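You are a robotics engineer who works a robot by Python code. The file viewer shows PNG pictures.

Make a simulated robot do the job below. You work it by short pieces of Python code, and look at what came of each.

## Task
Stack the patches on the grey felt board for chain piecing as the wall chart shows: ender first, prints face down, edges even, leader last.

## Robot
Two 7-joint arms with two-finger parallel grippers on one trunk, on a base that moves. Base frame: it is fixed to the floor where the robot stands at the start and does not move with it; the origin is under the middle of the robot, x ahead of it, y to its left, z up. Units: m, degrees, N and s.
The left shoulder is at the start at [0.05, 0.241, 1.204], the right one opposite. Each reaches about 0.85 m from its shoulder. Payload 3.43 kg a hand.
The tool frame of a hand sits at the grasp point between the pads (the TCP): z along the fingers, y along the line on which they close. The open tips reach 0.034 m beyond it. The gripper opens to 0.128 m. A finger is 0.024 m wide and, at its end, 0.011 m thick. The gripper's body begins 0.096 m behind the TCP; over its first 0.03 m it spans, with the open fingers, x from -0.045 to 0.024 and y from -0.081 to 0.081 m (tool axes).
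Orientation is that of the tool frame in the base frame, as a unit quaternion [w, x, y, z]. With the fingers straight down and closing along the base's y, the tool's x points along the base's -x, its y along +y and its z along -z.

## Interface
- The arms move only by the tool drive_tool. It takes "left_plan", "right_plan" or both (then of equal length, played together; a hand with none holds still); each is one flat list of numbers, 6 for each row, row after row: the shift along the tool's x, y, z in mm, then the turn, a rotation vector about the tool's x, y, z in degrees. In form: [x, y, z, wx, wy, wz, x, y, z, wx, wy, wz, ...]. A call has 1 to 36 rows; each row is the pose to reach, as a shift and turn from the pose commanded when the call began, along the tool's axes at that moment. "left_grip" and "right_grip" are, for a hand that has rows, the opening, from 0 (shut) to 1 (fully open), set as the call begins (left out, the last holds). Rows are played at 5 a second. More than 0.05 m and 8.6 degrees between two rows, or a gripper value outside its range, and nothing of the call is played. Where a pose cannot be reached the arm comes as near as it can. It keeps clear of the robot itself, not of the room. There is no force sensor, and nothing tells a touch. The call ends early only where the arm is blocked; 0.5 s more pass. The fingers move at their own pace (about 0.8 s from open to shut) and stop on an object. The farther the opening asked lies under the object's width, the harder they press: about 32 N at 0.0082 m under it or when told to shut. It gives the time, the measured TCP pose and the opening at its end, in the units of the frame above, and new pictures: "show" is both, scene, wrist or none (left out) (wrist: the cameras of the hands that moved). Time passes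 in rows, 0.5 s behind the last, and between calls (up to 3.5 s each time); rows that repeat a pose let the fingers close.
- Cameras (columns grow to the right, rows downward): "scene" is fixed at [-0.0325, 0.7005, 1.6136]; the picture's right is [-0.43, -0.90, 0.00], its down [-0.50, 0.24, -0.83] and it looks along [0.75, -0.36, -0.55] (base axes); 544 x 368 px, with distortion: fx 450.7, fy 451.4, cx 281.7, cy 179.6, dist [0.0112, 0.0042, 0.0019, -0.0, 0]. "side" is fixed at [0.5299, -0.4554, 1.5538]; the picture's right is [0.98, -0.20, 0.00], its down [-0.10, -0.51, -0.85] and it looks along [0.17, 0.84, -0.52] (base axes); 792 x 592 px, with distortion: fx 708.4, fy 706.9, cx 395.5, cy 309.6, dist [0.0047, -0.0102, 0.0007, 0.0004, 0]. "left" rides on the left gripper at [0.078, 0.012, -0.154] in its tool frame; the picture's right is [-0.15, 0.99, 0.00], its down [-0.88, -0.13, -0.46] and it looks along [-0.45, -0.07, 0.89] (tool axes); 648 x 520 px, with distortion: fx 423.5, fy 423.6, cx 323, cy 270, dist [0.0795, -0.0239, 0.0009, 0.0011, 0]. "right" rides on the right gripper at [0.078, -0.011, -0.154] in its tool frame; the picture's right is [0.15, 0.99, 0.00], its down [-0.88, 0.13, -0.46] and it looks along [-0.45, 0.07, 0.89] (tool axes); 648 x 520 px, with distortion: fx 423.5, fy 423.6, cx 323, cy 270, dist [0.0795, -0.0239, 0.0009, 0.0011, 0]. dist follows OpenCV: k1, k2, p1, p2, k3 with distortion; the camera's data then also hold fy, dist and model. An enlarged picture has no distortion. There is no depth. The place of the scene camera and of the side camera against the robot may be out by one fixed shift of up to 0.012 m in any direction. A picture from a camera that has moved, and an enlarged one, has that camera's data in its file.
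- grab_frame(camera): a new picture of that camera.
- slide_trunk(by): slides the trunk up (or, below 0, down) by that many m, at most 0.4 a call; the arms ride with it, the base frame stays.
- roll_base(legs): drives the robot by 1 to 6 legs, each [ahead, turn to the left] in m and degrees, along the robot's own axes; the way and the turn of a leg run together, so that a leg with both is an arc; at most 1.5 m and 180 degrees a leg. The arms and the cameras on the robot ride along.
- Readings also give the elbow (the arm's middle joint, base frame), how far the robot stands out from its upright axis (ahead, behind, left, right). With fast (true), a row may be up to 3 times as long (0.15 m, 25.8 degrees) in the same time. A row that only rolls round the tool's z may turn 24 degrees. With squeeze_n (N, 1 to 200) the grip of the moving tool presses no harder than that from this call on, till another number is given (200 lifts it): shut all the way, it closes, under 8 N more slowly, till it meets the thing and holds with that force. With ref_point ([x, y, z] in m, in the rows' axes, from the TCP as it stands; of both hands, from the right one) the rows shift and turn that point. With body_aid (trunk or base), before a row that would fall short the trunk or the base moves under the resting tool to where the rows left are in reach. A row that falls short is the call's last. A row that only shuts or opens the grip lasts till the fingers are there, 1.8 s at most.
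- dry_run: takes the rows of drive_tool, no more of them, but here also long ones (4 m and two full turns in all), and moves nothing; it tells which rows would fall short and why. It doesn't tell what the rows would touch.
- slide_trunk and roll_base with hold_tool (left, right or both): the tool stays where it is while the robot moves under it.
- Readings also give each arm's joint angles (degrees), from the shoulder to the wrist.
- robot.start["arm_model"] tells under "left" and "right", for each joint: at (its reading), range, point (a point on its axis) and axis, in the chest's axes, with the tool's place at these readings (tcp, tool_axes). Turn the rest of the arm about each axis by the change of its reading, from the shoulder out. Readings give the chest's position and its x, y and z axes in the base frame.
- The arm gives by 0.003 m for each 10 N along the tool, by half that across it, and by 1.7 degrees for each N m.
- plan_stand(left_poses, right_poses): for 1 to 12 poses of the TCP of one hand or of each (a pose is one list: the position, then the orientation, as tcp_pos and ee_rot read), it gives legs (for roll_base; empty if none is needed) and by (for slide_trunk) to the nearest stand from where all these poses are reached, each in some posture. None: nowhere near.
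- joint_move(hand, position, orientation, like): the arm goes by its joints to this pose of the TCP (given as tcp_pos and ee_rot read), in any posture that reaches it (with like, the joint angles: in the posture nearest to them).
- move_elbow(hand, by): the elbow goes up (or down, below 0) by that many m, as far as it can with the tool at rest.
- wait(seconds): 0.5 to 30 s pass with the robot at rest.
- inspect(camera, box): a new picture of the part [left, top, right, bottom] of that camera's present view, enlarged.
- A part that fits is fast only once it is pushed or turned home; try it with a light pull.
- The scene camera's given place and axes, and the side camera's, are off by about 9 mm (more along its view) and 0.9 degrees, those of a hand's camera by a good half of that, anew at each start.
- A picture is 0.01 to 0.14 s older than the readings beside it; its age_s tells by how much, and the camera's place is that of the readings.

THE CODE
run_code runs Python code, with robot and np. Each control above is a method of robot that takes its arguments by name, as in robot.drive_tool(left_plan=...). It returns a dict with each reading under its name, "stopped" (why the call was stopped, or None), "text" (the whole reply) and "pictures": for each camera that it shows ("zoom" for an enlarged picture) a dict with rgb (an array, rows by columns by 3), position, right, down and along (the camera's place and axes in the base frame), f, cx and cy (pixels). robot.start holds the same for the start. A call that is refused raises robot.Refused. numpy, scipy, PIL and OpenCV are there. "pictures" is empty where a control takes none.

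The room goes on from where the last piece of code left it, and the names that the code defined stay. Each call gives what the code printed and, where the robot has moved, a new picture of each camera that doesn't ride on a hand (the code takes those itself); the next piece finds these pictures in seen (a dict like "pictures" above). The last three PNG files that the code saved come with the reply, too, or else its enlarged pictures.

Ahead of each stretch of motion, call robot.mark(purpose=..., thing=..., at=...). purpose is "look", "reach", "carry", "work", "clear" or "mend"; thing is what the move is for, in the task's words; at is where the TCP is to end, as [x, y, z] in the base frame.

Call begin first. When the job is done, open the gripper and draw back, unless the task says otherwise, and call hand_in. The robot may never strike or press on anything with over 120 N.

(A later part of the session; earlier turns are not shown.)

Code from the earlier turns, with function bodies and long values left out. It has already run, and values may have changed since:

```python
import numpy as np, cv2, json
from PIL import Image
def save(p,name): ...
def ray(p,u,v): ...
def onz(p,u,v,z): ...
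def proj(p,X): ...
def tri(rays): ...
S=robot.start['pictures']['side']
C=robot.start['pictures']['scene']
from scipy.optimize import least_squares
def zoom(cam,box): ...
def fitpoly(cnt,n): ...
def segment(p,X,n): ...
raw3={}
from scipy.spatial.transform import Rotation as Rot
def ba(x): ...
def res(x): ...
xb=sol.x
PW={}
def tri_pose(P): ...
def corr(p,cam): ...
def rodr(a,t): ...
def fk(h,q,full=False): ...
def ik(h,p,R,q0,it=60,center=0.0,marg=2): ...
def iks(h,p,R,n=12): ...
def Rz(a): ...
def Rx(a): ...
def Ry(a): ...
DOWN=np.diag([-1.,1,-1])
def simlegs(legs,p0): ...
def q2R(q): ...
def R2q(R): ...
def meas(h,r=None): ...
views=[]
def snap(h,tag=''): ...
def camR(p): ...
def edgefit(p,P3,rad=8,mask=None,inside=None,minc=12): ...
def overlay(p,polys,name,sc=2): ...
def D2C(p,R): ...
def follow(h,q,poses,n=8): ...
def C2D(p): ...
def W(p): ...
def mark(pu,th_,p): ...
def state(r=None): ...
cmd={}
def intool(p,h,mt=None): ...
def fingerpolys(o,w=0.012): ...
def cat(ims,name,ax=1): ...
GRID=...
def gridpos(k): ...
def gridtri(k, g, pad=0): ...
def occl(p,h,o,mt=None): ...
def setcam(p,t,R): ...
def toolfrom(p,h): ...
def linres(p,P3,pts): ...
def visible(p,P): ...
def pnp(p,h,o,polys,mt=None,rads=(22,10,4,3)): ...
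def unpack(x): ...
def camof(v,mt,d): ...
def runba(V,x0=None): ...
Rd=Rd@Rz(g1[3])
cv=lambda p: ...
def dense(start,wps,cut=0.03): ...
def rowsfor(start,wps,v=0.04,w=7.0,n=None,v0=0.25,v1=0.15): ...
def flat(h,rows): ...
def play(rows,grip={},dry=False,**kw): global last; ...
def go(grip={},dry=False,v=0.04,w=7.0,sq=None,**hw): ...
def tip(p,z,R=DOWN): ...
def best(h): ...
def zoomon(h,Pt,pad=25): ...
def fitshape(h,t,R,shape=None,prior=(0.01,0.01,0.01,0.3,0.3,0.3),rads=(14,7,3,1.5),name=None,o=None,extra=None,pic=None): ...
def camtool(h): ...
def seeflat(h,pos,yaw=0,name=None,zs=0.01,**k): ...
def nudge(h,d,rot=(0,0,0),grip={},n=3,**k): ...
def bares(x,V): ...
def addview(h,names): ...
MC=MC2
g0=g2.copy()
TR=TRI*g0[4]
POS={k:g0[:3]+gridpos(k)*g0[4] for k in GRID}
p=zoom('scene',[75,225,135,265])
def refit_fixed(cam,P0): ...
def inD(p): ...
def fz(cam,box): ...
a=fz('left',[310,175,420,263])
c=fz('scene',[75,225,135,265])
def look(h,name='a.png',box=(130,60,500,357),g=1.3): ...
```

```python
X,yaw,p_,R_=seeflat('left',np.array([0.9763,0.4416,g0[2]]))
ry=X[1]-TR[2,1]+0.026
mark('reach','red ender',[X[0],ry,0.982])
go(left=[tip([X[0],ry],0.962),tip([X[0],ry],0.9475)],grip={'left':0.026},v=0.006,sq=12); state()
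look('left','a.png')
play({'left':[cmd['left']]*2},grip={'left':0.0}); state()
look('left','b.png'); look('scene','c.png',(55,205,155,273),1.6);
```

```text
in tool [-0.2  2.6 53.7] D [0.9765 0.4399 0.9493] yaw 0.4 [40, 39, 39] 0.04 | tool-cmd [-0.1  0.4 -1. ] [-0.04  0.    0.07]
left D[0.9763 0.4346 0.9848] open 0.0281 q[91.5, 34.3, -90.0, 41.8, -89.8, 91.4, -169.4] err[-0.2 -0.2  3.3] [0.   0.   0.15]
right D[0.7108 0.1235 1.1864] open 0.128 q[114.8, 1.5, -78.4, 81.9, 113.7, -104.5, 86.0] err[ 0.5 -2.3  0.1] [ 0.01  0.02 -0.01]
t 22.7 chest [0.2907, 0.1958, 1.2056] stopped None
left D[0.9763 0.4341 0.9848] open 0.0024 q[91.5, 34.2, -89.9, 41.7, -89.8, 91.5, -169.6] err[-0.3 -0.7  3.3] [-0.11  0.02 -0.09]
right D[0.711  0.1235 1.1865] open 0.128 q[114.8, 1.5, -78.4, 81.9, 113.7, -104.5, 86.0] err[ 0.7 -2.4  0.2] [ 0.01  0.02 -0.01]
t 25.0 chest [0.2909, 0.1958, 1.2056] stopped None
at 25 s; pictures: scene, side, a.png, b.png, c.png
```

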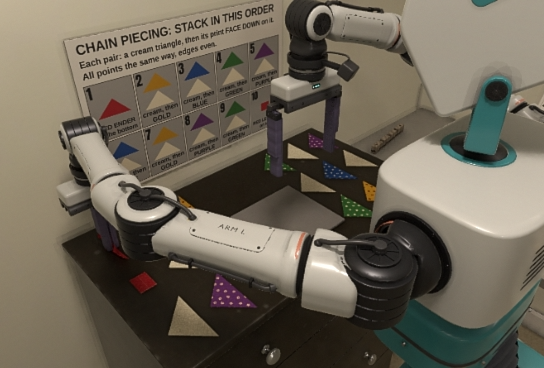

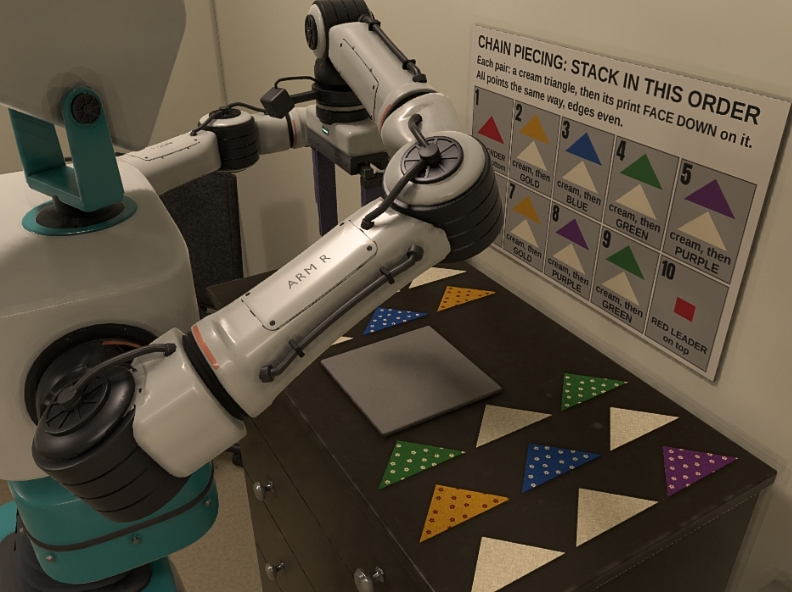

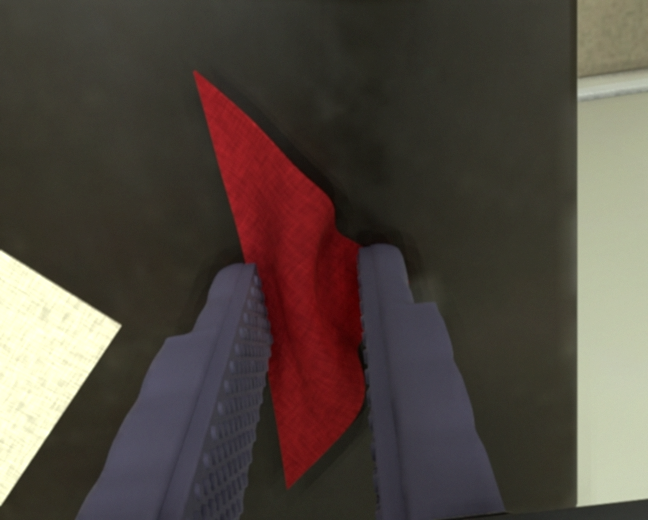

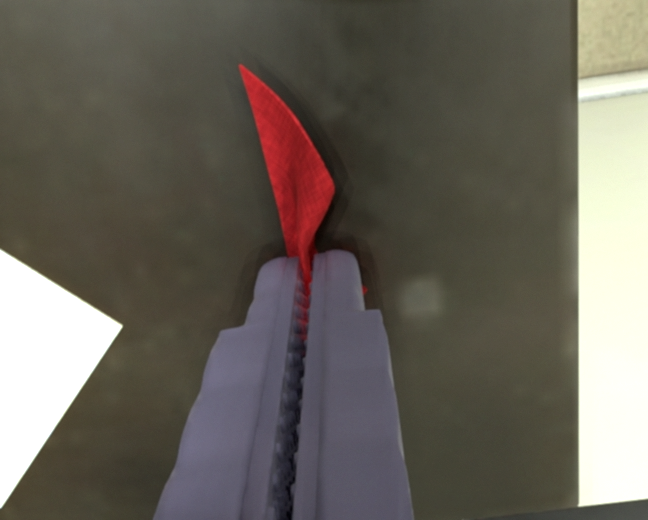

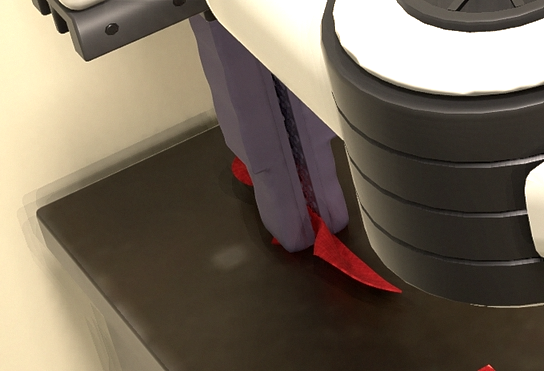

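```python
mark('carry','red ender',[0.781,0.105,0.99])
p=cmd['left'][0]
wl=[tip(p,1.0),tip([0.86,0.25],1.03)]; wr=[(np.array([0.72,-0.05,1.16]),DOWN),(np.array([0.74,-0.16,1.10]),DOWN)]
t=go(left=wl,right=wr,dry=True)
if 'short' not in t:
    go(left=wl,right=wr); state()
    look('left','a.png')
    def lookat(cam,X,name,r=0.07,g=1.3):
        P=inD({'side':corr(S,'side'),'scene':corr(C,'scene')}[cam]) if cam in('side','scene') else (lambda p:inD((lambda t,R:setcam(p,t+R@MC[cam][0],R@MC[cam][1]))(*toolfrom(p,cam))))(robot.grab_frame(camera=cam)['pictures'][cam])
        u,v=proj(P,X)[0]; d=(X-P['position'])@P['along']; s=r*P['f']/d; H,W_=P['rgb'].shape[:2]
        return look(cam,name,[max(0,u-s*1.2),max(0,v-s*0.9),min(W_,u+s*1.2),min(H,v+s*0.9)],g)
    lookat('side',np.array([0.86,0.25,1.02]),'b.png'); lookat('scene',np.array([0.86,0.25,1.02]),'c.png')
```

```text
11 rows: every row is in reach
left D[0.8589 0.25   1.0641] open 0.0024 q[99.2, 35.9, -86.6, 86.0, -82.9, 99.3, -126.2] err[-1.1 -0.   0.1] [ 0.04  0.23 -0.09]
right D[ 0.7396 -0.1592  1.0994] open 0.128 q[108.4, 51.4, -88.8, 109.3, 106.4, -100.5, 56.4] err[-0.4  0.8 -0.6] [0.25 0.07 0.15]
t 27.7 chest [0.2909, 0.1959, 1.2068] stopped None
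at 28 s; pictures: scene, side, a.png, b.png, c.png
```

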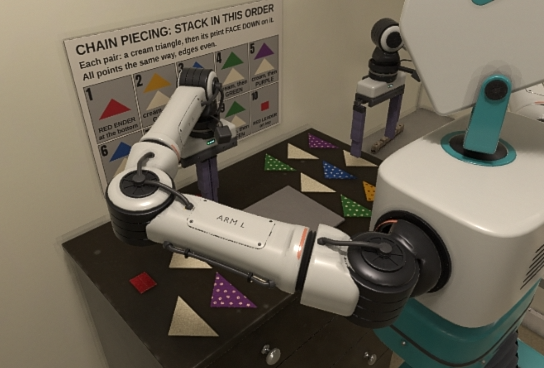

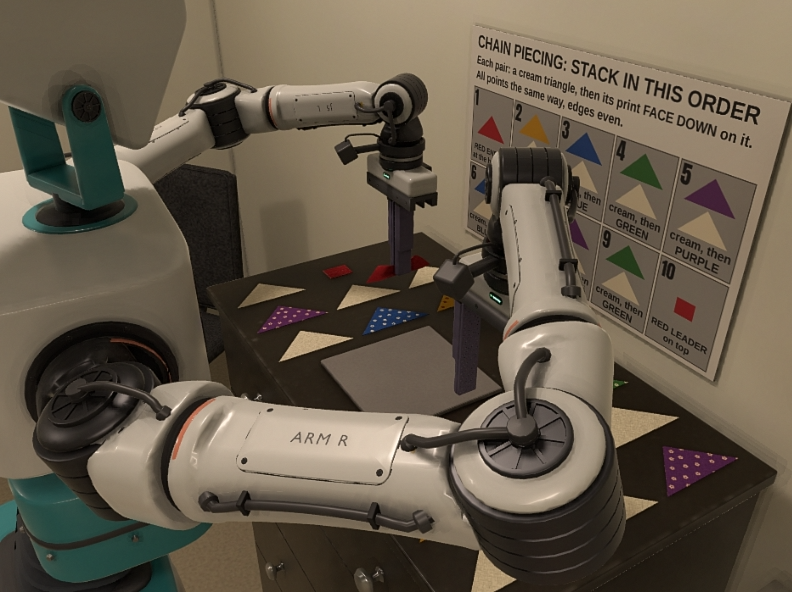

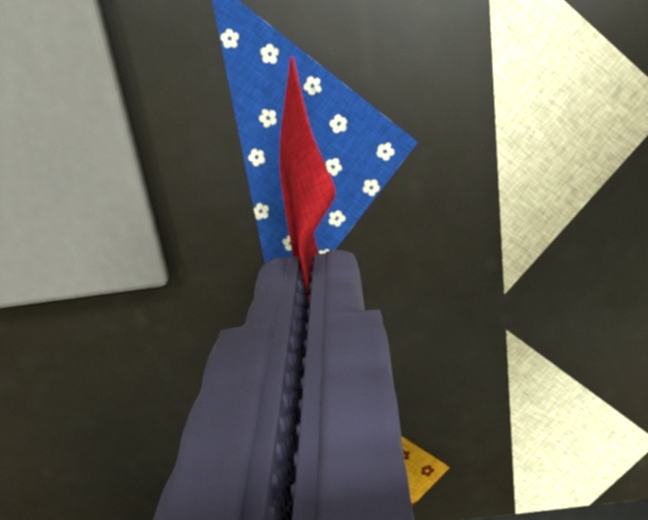

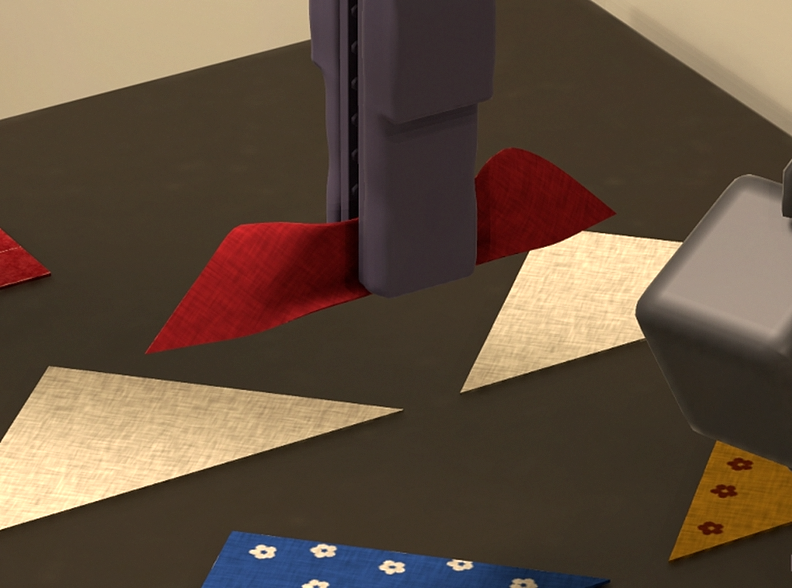

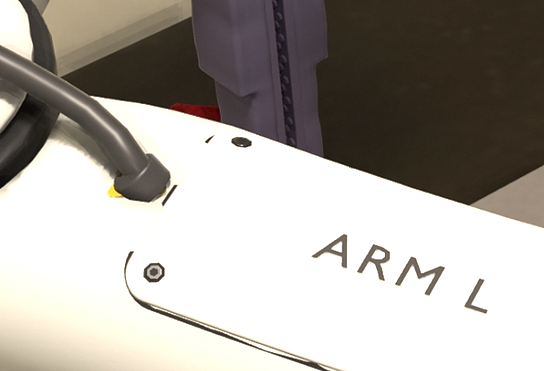

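```python
def full(h):
    p=robot.grab_frame(camera=h)['pictures'][h]; t,R=toolfrom(p,h); return inD(setcam(p,t+R@MC[h][0],R@MC[h][1]))
def viewD(v):
    t,R=toolfrom(v['p'],v['h']); return inD(setcam(v['p'],t+R@MC[v['h']][0],R@MC[v['h']][1]))
SQ=np.array([[-1,-1,0],[1,-1,0],[1,1,0],[-1,1,0.]])
pr=full('right'); pl=full('left'); Sd=inD(corr(S,'side')); Cd=inD(corr(C,'scene'))
B=np.array([0.781,0.100,0.954,0.092])
for rad in (10,4,2):
    P=B[:3]+SQ*B[3]; Es=[]
    for q,h,o in((viewD(views[3]),'right',0.128),(viewD(views[1]),'right',0.128),(pr,'right',0.128),(Sd,None,0),(Cd,None,0)):
        m=cv2.dilate(occl(q,h,o,MC[h]),np.ones((15,15))) if h else None
        Es.append((q,edgefit(q,P,rad,mask=(lambda u:m[int(u[1]),int(u[0])]) if h else None)))
    B=least_squares(lambda b:np.concatenate([linres(q,b[:3]+SQ*b[3],E) for q,E in Es]),B,loss='cauchy',x_scale=1e-3).x; print(B.round(4))
overlay(pr,[B[:3]+SQ*B[3]]+[POS[k]+TR for k in GRID if visible(pr,POS[k]+TR)],'a.png')
```

```text
[0.7805 0.0942 0.9545 0.0944]
[0.7805 0.0942 0.9544 0.0945]
[0.7806 0.0942 0.9544 0.0945]
at 28 s; pictures: a.png
```

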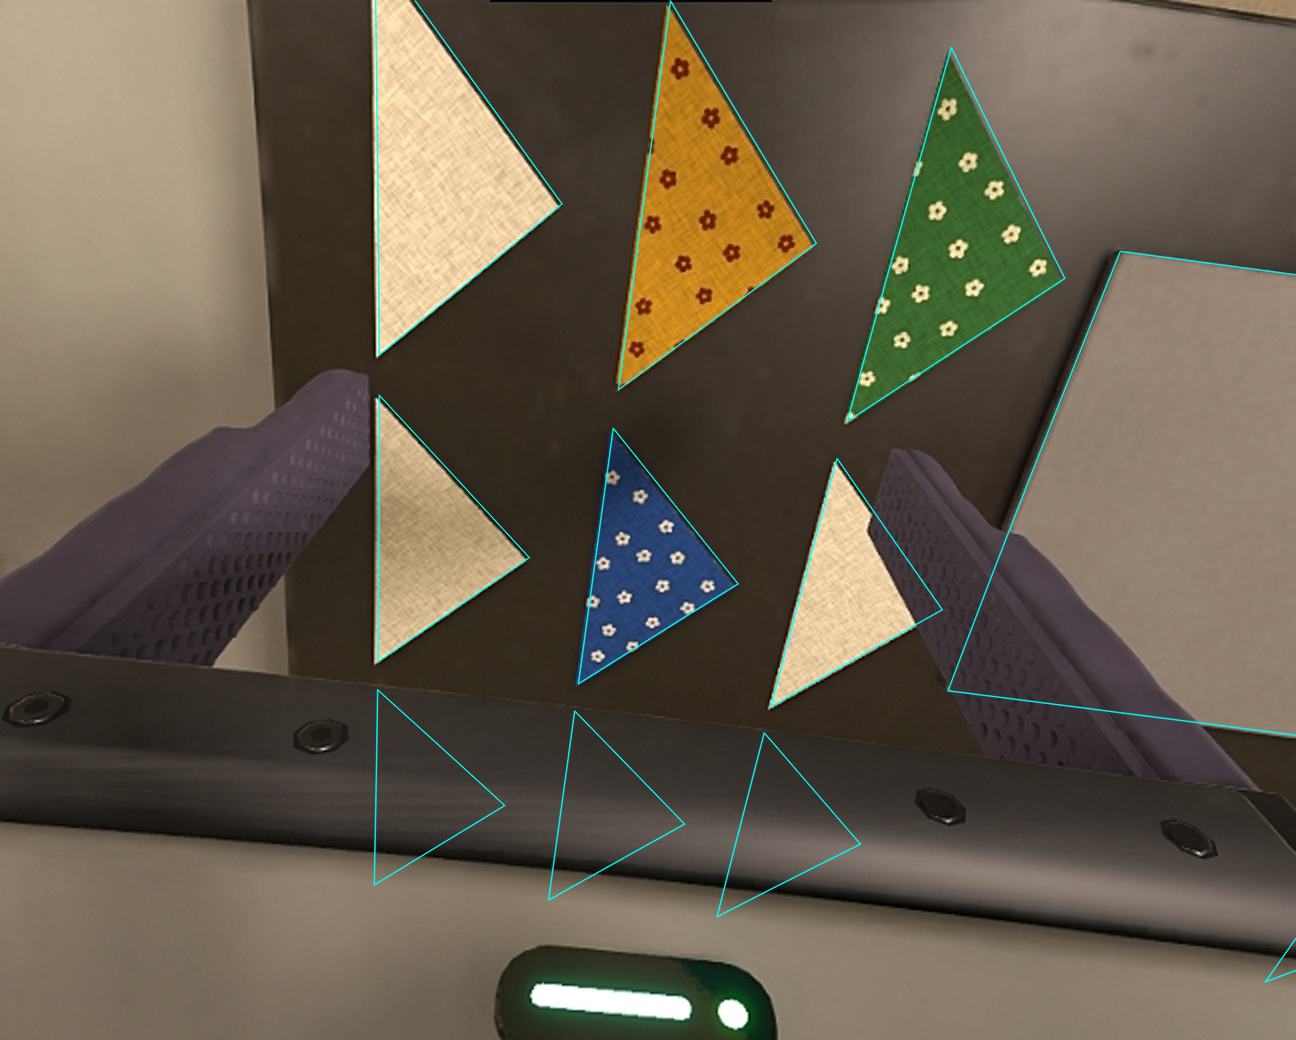

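```python
ST=np.array([0.7806,0.100]); ZB=0.9544
go(left=[tip(ST,0.995),tip(ST,ZB+0.0045)]); state()
look('left','a.png')
mark('clear','red ender',[*ST,1.03])
play({'left':[cmd['left']]},grip={'left':0.035}); state()
look('left','b.png'); lookat('side',np.r_[ST,0.96],'c.png');
```

```text
left D[0.7797 0.0983 0.9952] open 0.0024 q[93.7, 18.7, -90.2, 94.9, -86.1, 90.7, -100.8] err[-0.9 -1.7  2.3] [ 0.04  0.23 -0.09]
right D[ 0.7396 -0.1592  1.0995] open 0.128 q[108.5, 51.4, -88.8, 109.3, 106.5, -100.6, 56.4] err[-0.4  0.8 -0.5] [0.25 0.07 0.15]
t 29.7 chest [0.2909, 0.1965, 1.2073] stopped None
left D[0.7798 0.0985 0.9953] open 0.0356 q[93.8, 18.7, -90.2, 94.9, -86.1, 90.7, -100.8] err[-0.8 -1.5  2.4] [ 0.04  0.23 -0.09]
right D[ 0.7396 -0.1593  1.0994] open 0.128 q[108.5, 51.4, -88.8, 109.3, 106.5, -100.6, 56.4] err[-0.4  0.7 -0.6] [0.25 0.07 0.15]
t 30.7 chest [0.2909, 0.1966, 1.2073] stopped None
at 31 s; pictures: scene, side, a.png, b.png, c.png
```

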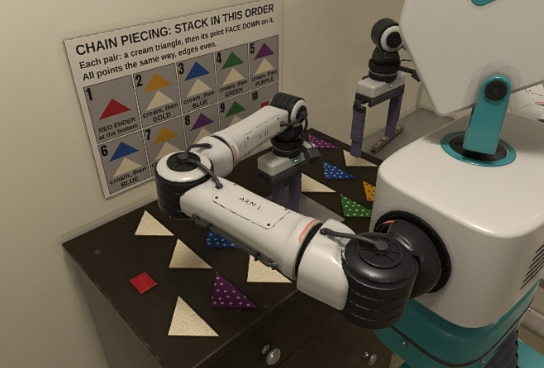

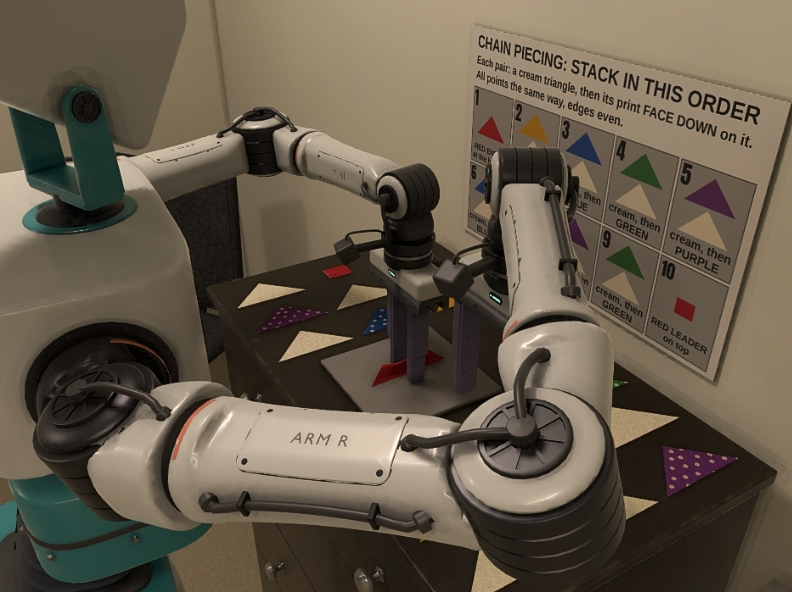

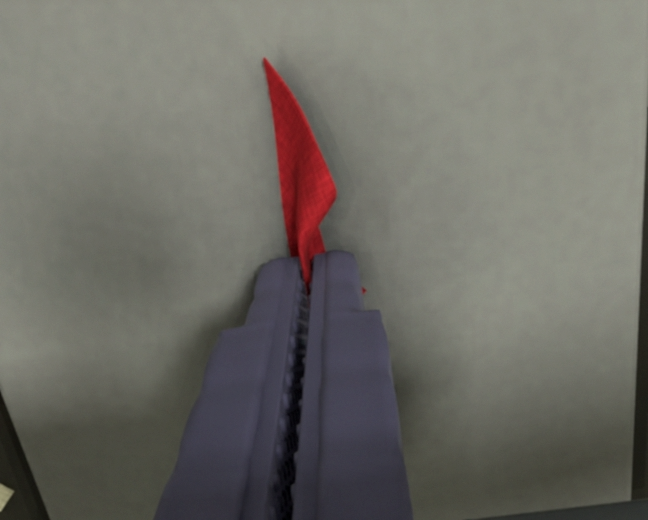

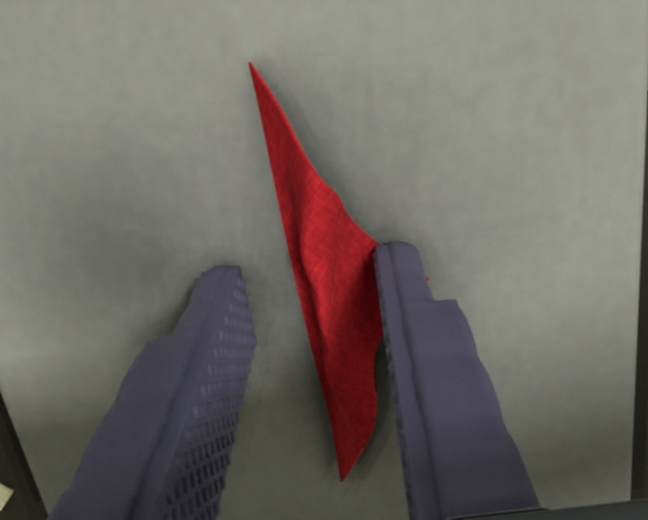

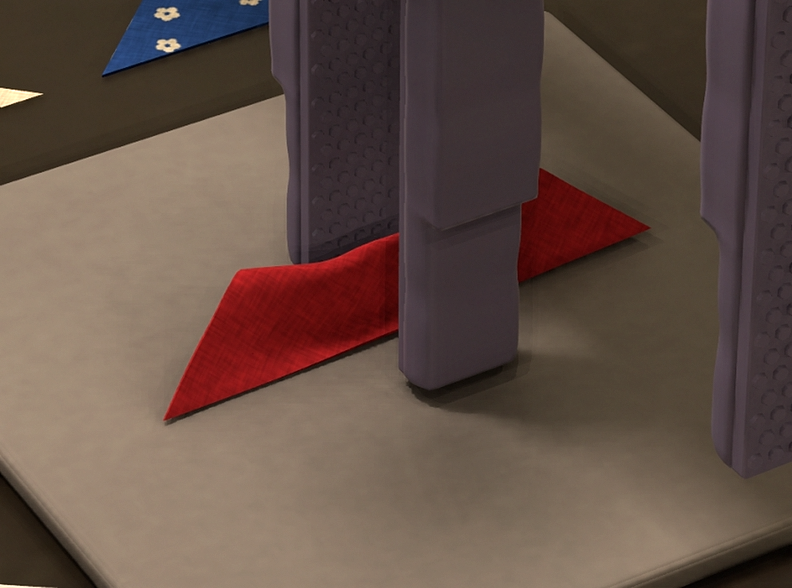

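```python
play({'left':[cmd['left']]},grip={'left':0.075}); state()
look('left','b.png'); lookat('side',np.r_[ST,0.96],'c.png');
```

```text
left D[0.7798 0.0984 0.9953] open 0.0754 q[93.8, 18.7, -90.2, 94.9, -86.1, 90.7, -100.8] err[-0.8 -1.6  2.4] [ 0.04  0.23 -0.09]
right D[ 0.7396 -0.1593  1.0994] open 0.128 q[108.5, 51.4, -88.8, 109.3, 106.5, -100.6, 56.4] err[-0.4  0.7 -0.6] [0.25 0.07 0.15]
t 31.7 chest [0.2909, 0.1966, 1.2073] stopped None
at 32 s; pictures: scene, side, b.png, c.png
```

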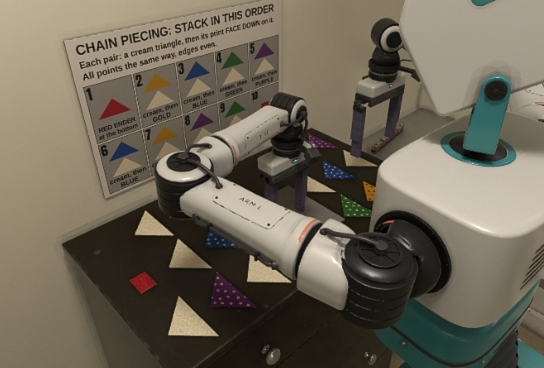

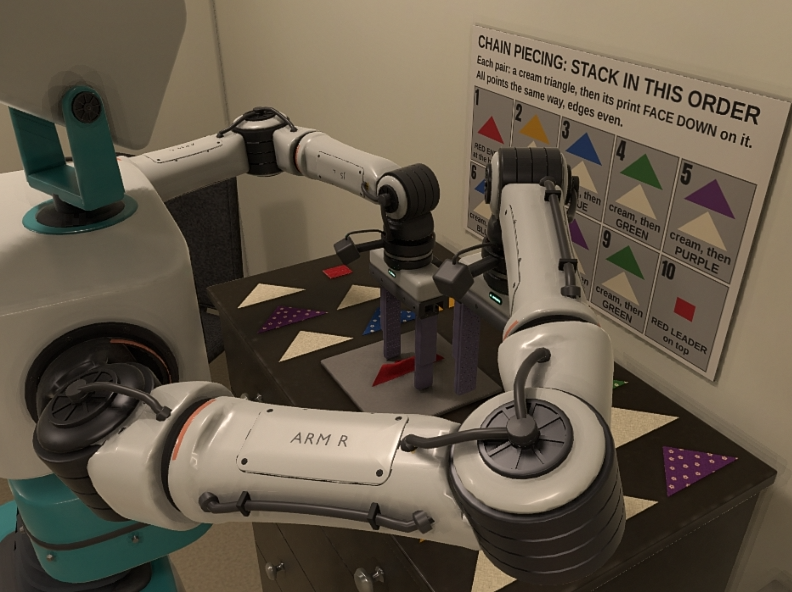

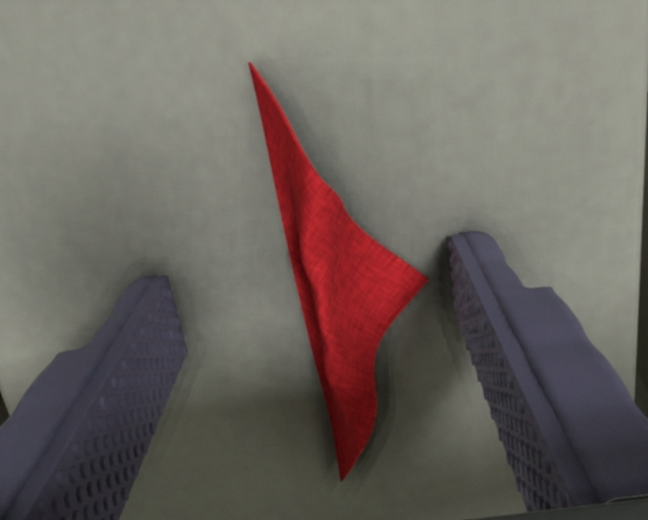

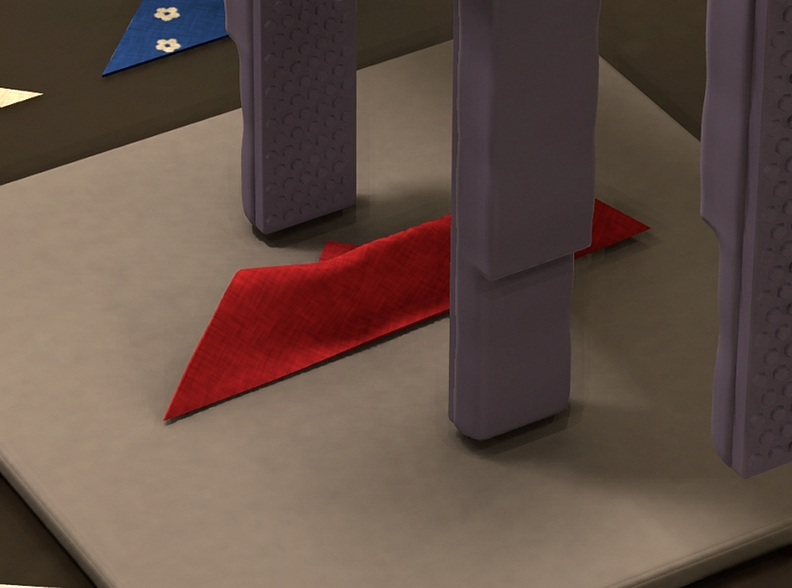

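```python
a=look('left','b.png'); c=lookat('side',np.r_[ST,0.96],'c.png')
for n,u1,u2 in(('near',(249,62),(164,421)),('far',(342,482),(650,228)),('apex',(427,279),(326,242)),('ridgeN',(333,191),(240,270))):
    print(n,tri([ray(a,*u1),ray(c,*u2)]),onz(a,*u1,0.9555))
print(camtool('left')[0])
r_=lookat('right',np.r_[ST,0.96],'a.png',r=0.08)
```

```text
near (array([0.71949539, 0.09297836, 0.95555926]), [np.float64(0.00027238276182417953), np.float64(0.00027238276182420956)]) [0.71974958 0.09286053 0.9555    ]
far (array([0.84476303, 0.09793039, 0.95669964]), [np.float64(0.0005094934201170825), np.float64(0.0005094934201173728)]) [0.84622573 0.0977463  0.9555    ]
apex (array([0.78131982, 0.13090593, 0.95586891]), [np.float64(0.0004764428809213673), np.float64(0.00047644288092158925)]) [0.78194917 0.13081532 0.9555    ]
ridgeN (array([0.74856666, 0.10970877, 0.97355754]), [np.float64(0.001188935833389512), np.float64(0.001188935833389703)]) [0.75396404 0.10855537 0.9555    ]
[0.78087549 0.09938035 0.99363842]
at 32 s; pictures: b.png, c.png, a.png
```

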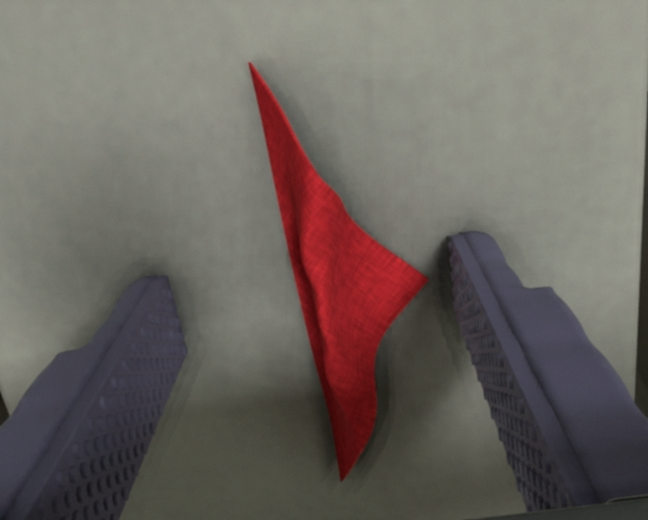

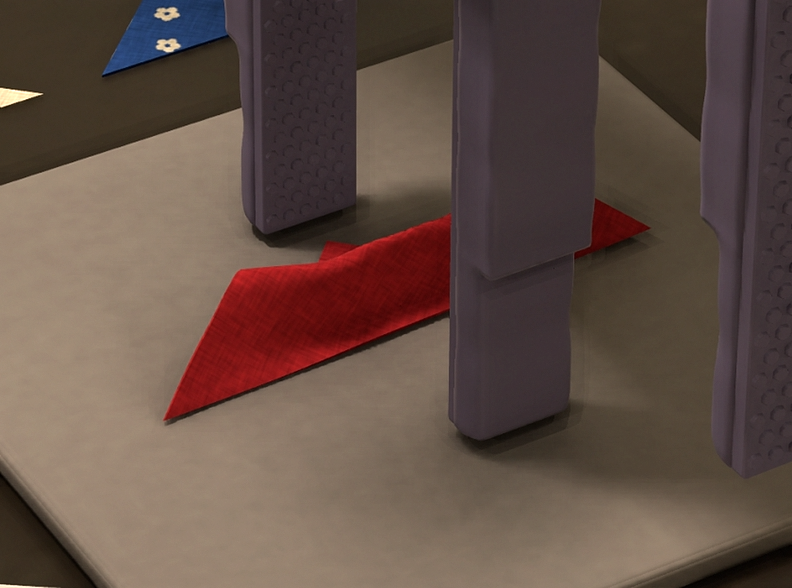

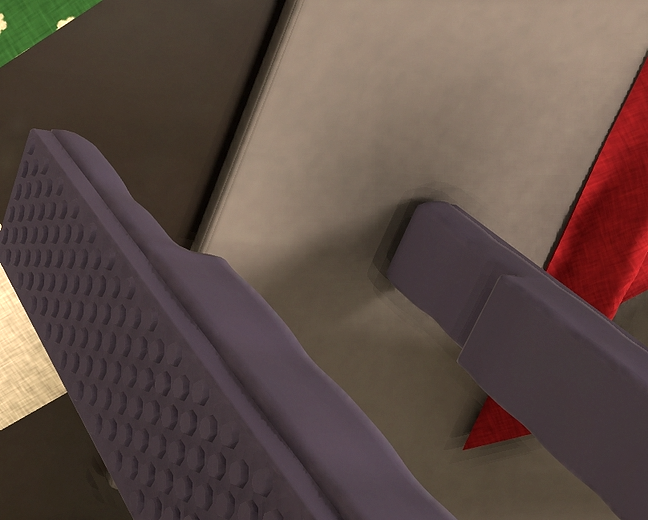

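```python
mark('mend','red ender',[0.781,0.11,0.99])
Rt=Rx(-2)@DOWN
def fingertip(y,z,R,off,x=0.781): return (np.array([x,y,z])-R@np.array([0,off,0.034]),R)
off=0.0377
print(fingertip(0.1215,0.955,Rt,off),(Rt@[0,-off,0]))
go(left=[(*fingertip(0.123,0.962,Rt,off),0.003),fingertip(0.1225,0.955,Rt,off)],v=0.008); state(); print(camtool('left')[0])
look('left','a.png')
go(left=[fingertip(0.1495,0.955,Rt,off)],v=0.007); state(); print(camtool('left')[0])
look('left','b.png'); lookat('side',np.r_[ST,0.96],'c.png');
```

```text
(array([0.781     , 0.08500955, 0.990295  ]), array([[-1.        ,  0.        ,  0.        ],
       [ 0.        ,  0.99939083, -0.0348995 ],
       [ 0.        , -0.0348995 , -0.99939083]])) [ 0.         -0.03767703  0.00131571]
left D[0.7806 0.0842 0.9934] open 0.0755 q[93.1, 17.3, -89.6, 93.7, -86.4, 89.4, -100.6] err[-0.4 -1.8  3.1] [0.27 0.06 0.02]
right D[ 0.7394 -0.1592  1.0995] open 0.128 q[108.5, 51.4, -88.8, 109.3, 106.4, -100.6, 56.5] err[-0.6  0.8 -0.5] [0.25 0.07 0.15]
t 33.2 chest [0.2906, 0.1965, 1.2074] stopped None
[0.78090079 0.08438297 0.99314029]
left D[0.7804 0.1098 0.9938] open 0.075 q[93.0, 22.0, -89.4, 97.3, -86.5, 89.3, -101.8] err[-0.6 -3.2  3.5] [ 0.04  0.1  -0.21]
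right D[ 0.7392 -0.1595  1.0995] open 0.128 q[108.5, 51.4, -88.8, 109.3, 106.5, -100.6, 56.4] err[-0.8  0.5 -0.5] [0.36 0.05 0.02]
t 35.0 chest [0.2907, 0.1962, 1.2073] stopped None
[0.78201219 0.11084978 0.99306519]
at 35 s; pictures: scene, side, a.png, b.png, c.png
```

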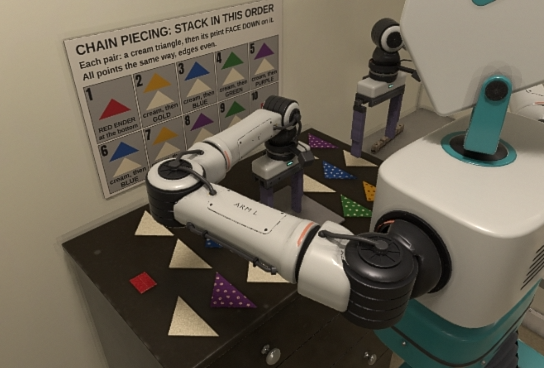

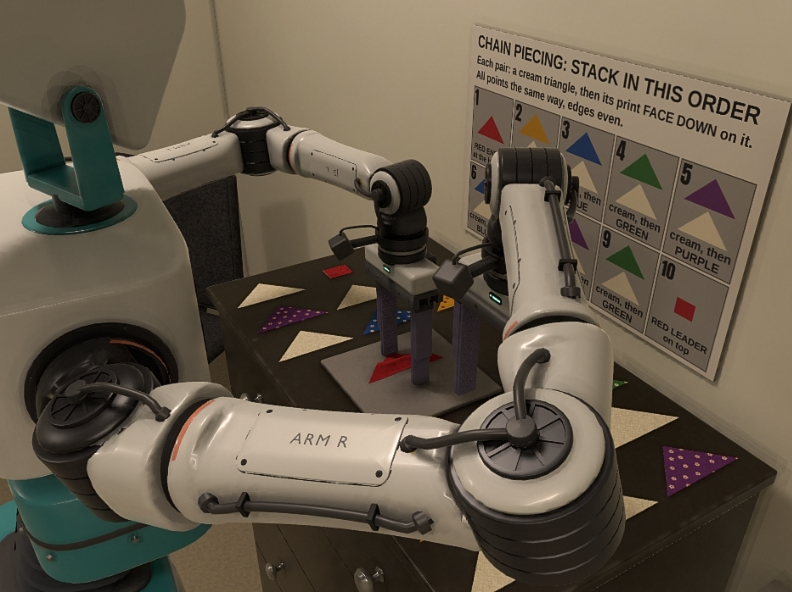

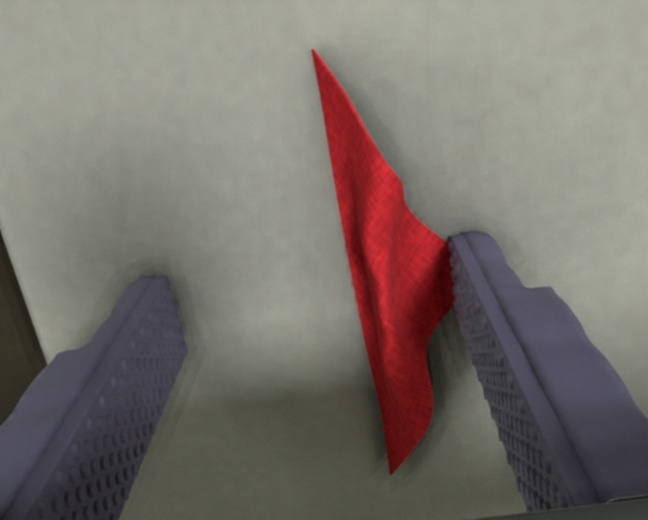

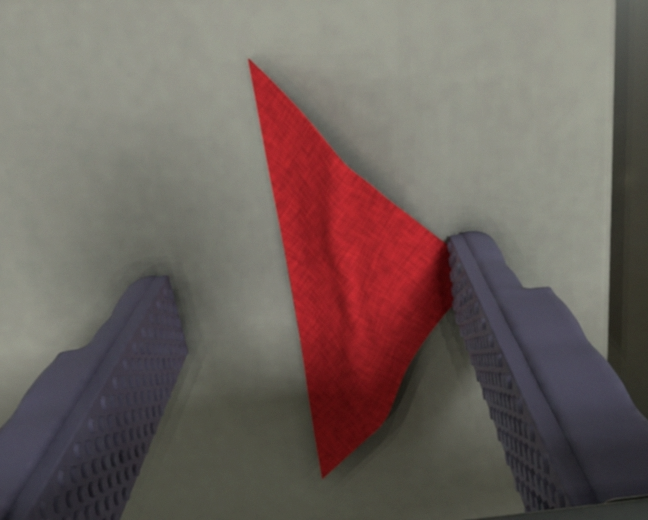

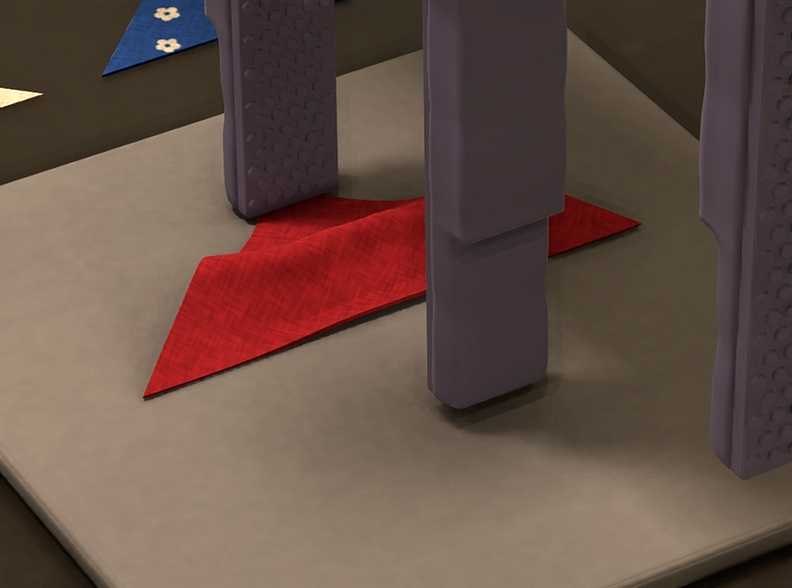

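```python
a=look('left','b.png',(200,80,420,345),1.4); c=lookat('side',np.array([0.781,0.125,0.96]),'c.png',r=0.06)
a0=fz('left',(130,60,500,357)); c0=lookat('side',np.r_[ST,0.96],'a.png')
for n,u1,u2 in(('near',(248,59),(143,398)),('far',(323,478),(641,225)),('ridgeN',(343,160),(202,258))):
    print(n,tri([ray(a0,*u1),ray(c0,*u2)]))
r_=lookat('right',np.array([0.781,0.125,0.96]),'a.png',r=0.08)
```

```text
near (array([0.72003472, 0.10301546, 0.95483956]), [np.float64(0.0003232307330266464), np.float64(0.00032323073302663785)])
far (array([0.84510999, 0.10207191, 0.95479346]), [np.float64(0.00038426805068381126), np.float64(0.00038426805068372995)])
ridgeN (array([0.74507201, 0.12315851, 0.96918768]), [np.float64(0.00038135083112428195), np.float64(0.0003813508311241496)])
at 35 s; pictures: b.png, c.png, a.png
```

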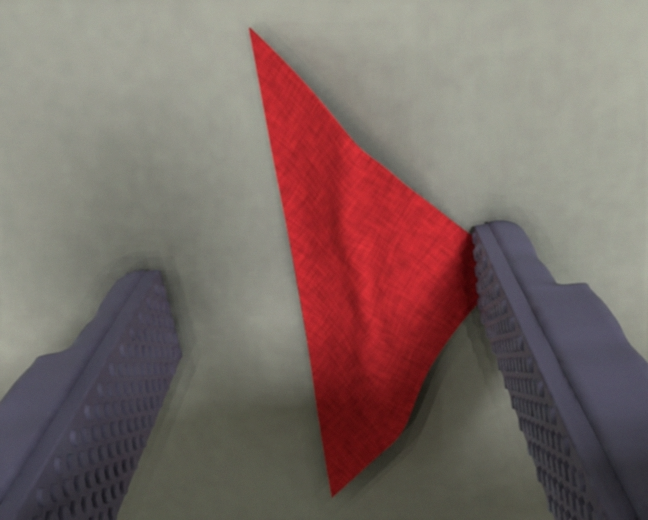

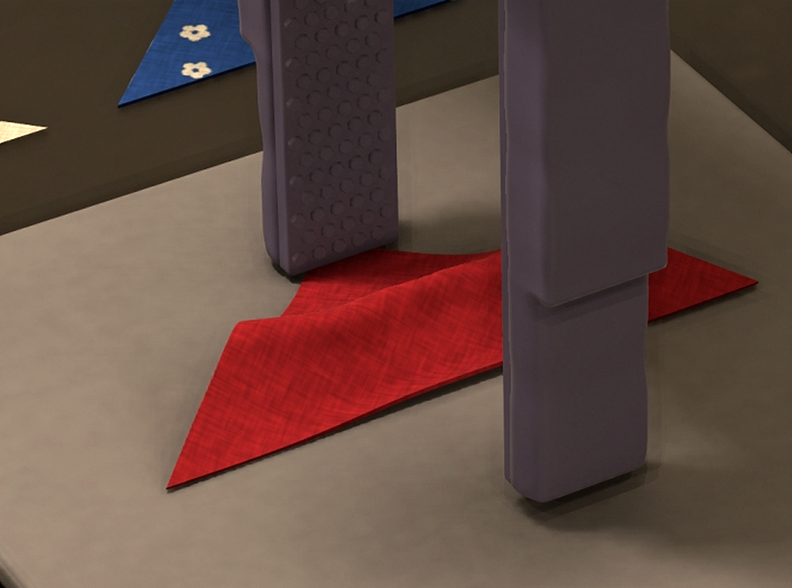

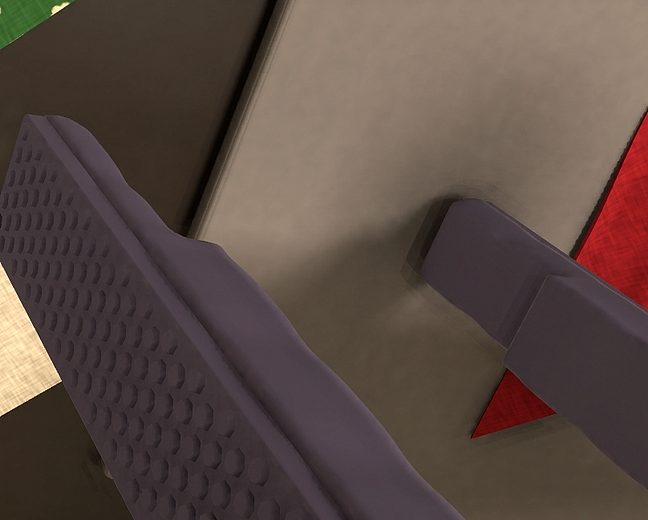

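```python
mark('mend','red ender',[0.782,0.125,0.99])
p=cmd['left'][0]
go(left=[tip([p[0],p[1]+0.002],0.982),tip([0.782,0.126],0.984)],v=0.012); state()
look('left','a.png')
play({'left':[cmd['left']]},grip={'left':0.008},squeeze_n=200); state()
go(left=[tip([0.782,0.126],0.9555)],v=0.008); state(); print(camtool('left')[0])
look('left','b.png'); lookat('side',np.array([0.781,0.125,0.96]),'c.png',r=0.06);
```

```text
left D[0.7817 0.126  1.0203] open 0.0754 q[95.7, 23.3, -88.2, 97.6, -84.0, 93.1, -102.6] err[-0.3  0.   2.3] [-0.3   0.28 -0.21]
right D[ 0.7396 -0.1593  1.0995] open 0.128 q[108.5, 51.4, -88.8, 109.3, 106.5, -100.6, 56.4] err[-0.4  0.7 -0.5] [0.47 0.04 0.15]
t 36.6 chest [0.2909, 0.1966, 1.2073] stopped None
left D[0.7817 0.1259 1.0206] open 0.0073 q[95.7, 23.3, -88.1, 97.6, -84.0, 93.2, -102.6] err[-0.3 -0.1  2.6] [-0.3   0.28 -0.21]
right D[ 0.7396 -0.1593  1.0994] open 0.128 q[108.5, 51.4, -88.8, 109.3, 106.5, -100.6, 56.4] err[-0.4  0.7 -0.6] [0.47 0.04 0.15]
t 37.5 chest [0.2909, 0.1966, 1.2073] stopped None
left D[0.7812 0.126  0.9931] open 0.0073 q[93.1, 23.5, -89.8, 98.2, -86.7, 90.8, -102.4] err[-0.8  0.   3.6] [-0.3   0.28 -0.21]
right D[ 0.7391 -0.1594  1.0997] open 0.128 q[108.5, 51.4, -88.8, 109.3, 106.4, -100.6, 56.4] err[-0.9  0.6 -0.3] [0.47 0.04 0.15]
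t 39.1 chest [0.2904, 0.1963, 1.2074] stopped None
[0.7813655  0.12613936 0.99315562]
at 39 s; pictures: scene, side, a.png, b.png, c.png
```

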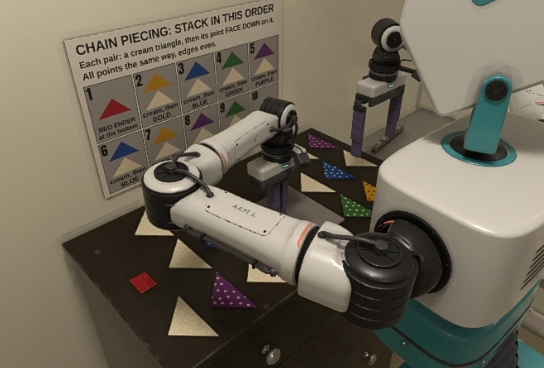

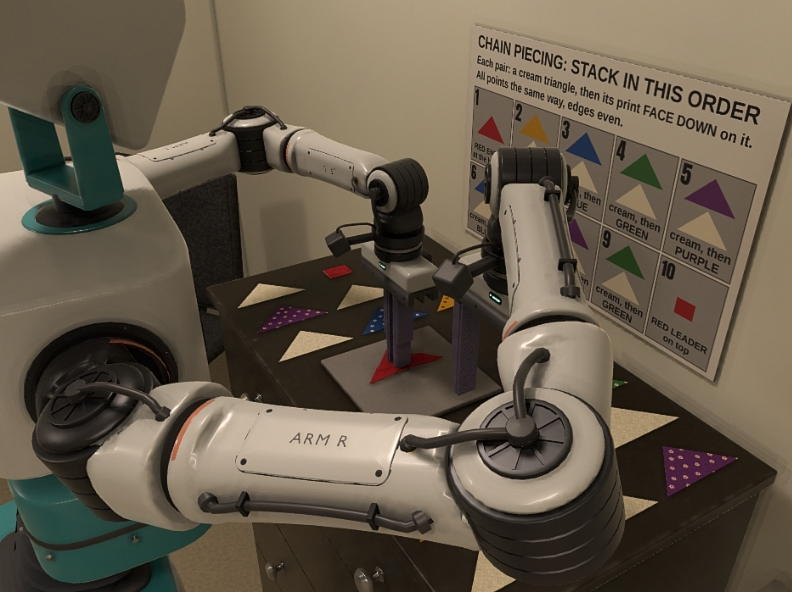

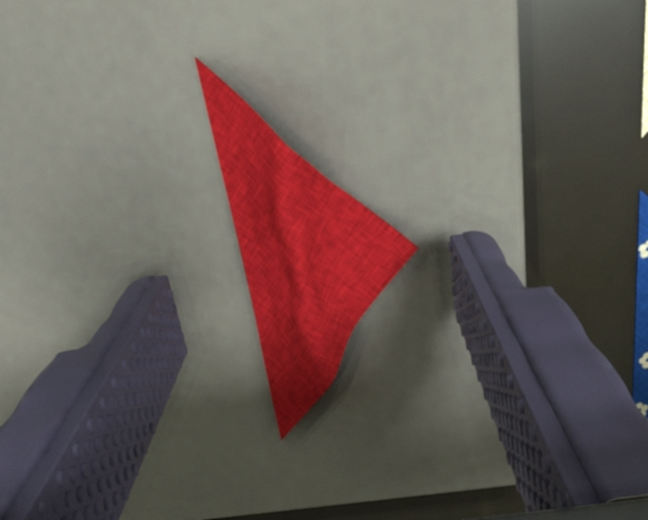

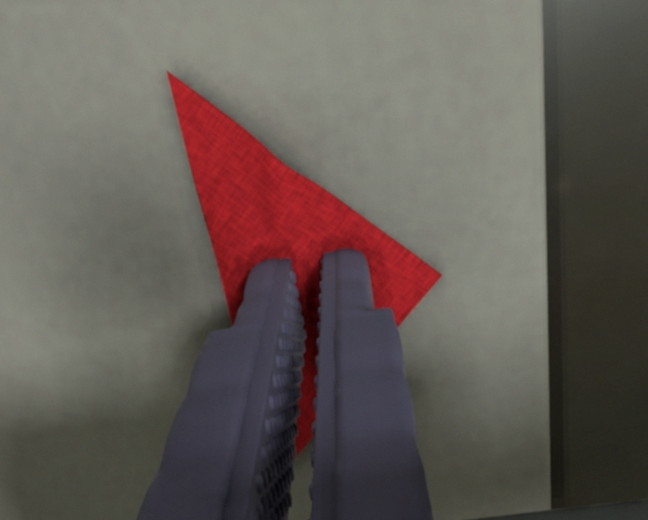

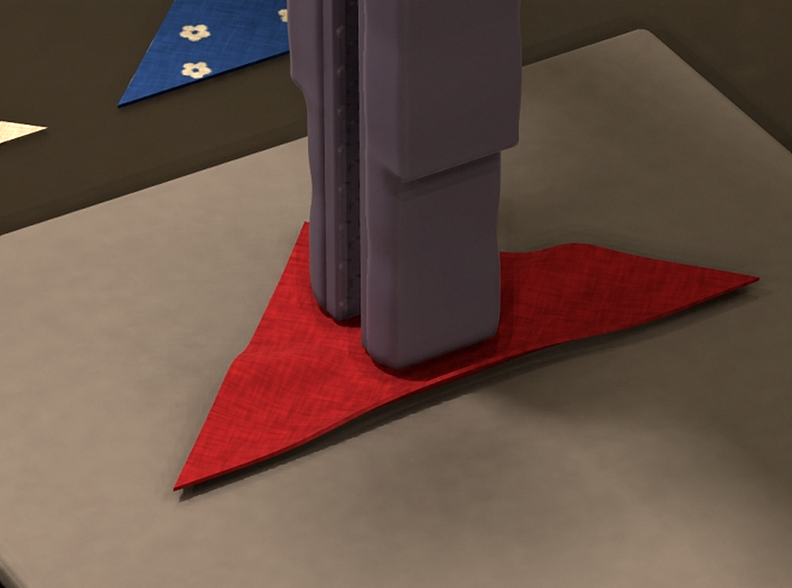

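```python
go(left=[tip([0.782,0.126],0.985)],grip={},v=0.015); state(); print(camtool('left')[0])
look('left','b.png'); lookat('side',np.array([0.781,0.125,0.96]),'c.png',r=0.06);
```

```text
left D[0.7811 0.126  1.0199] open 0.0073 q[95.5, 23.2, -87.9, 97.4, -84.2, 93.3, -102.6] err[-0.9 -0.   0.9] [-0.3   0.28 -0.21]
right D[ 0.7396 -0.1593  1.0995] open 0.128 q[108.5, 51.4, -88.8, 109.3, 106.5, -100.6, 56.4] err[-0.4  0.7 -0.5] [0.47 0.04 0.15]
t 40.4 chest [0.291, 0.1965, 1.2073] stopped None
[0.78333767 0.12526343 1.01931051]
at 40 s; pictures: scene, side, b.png, c.png
```

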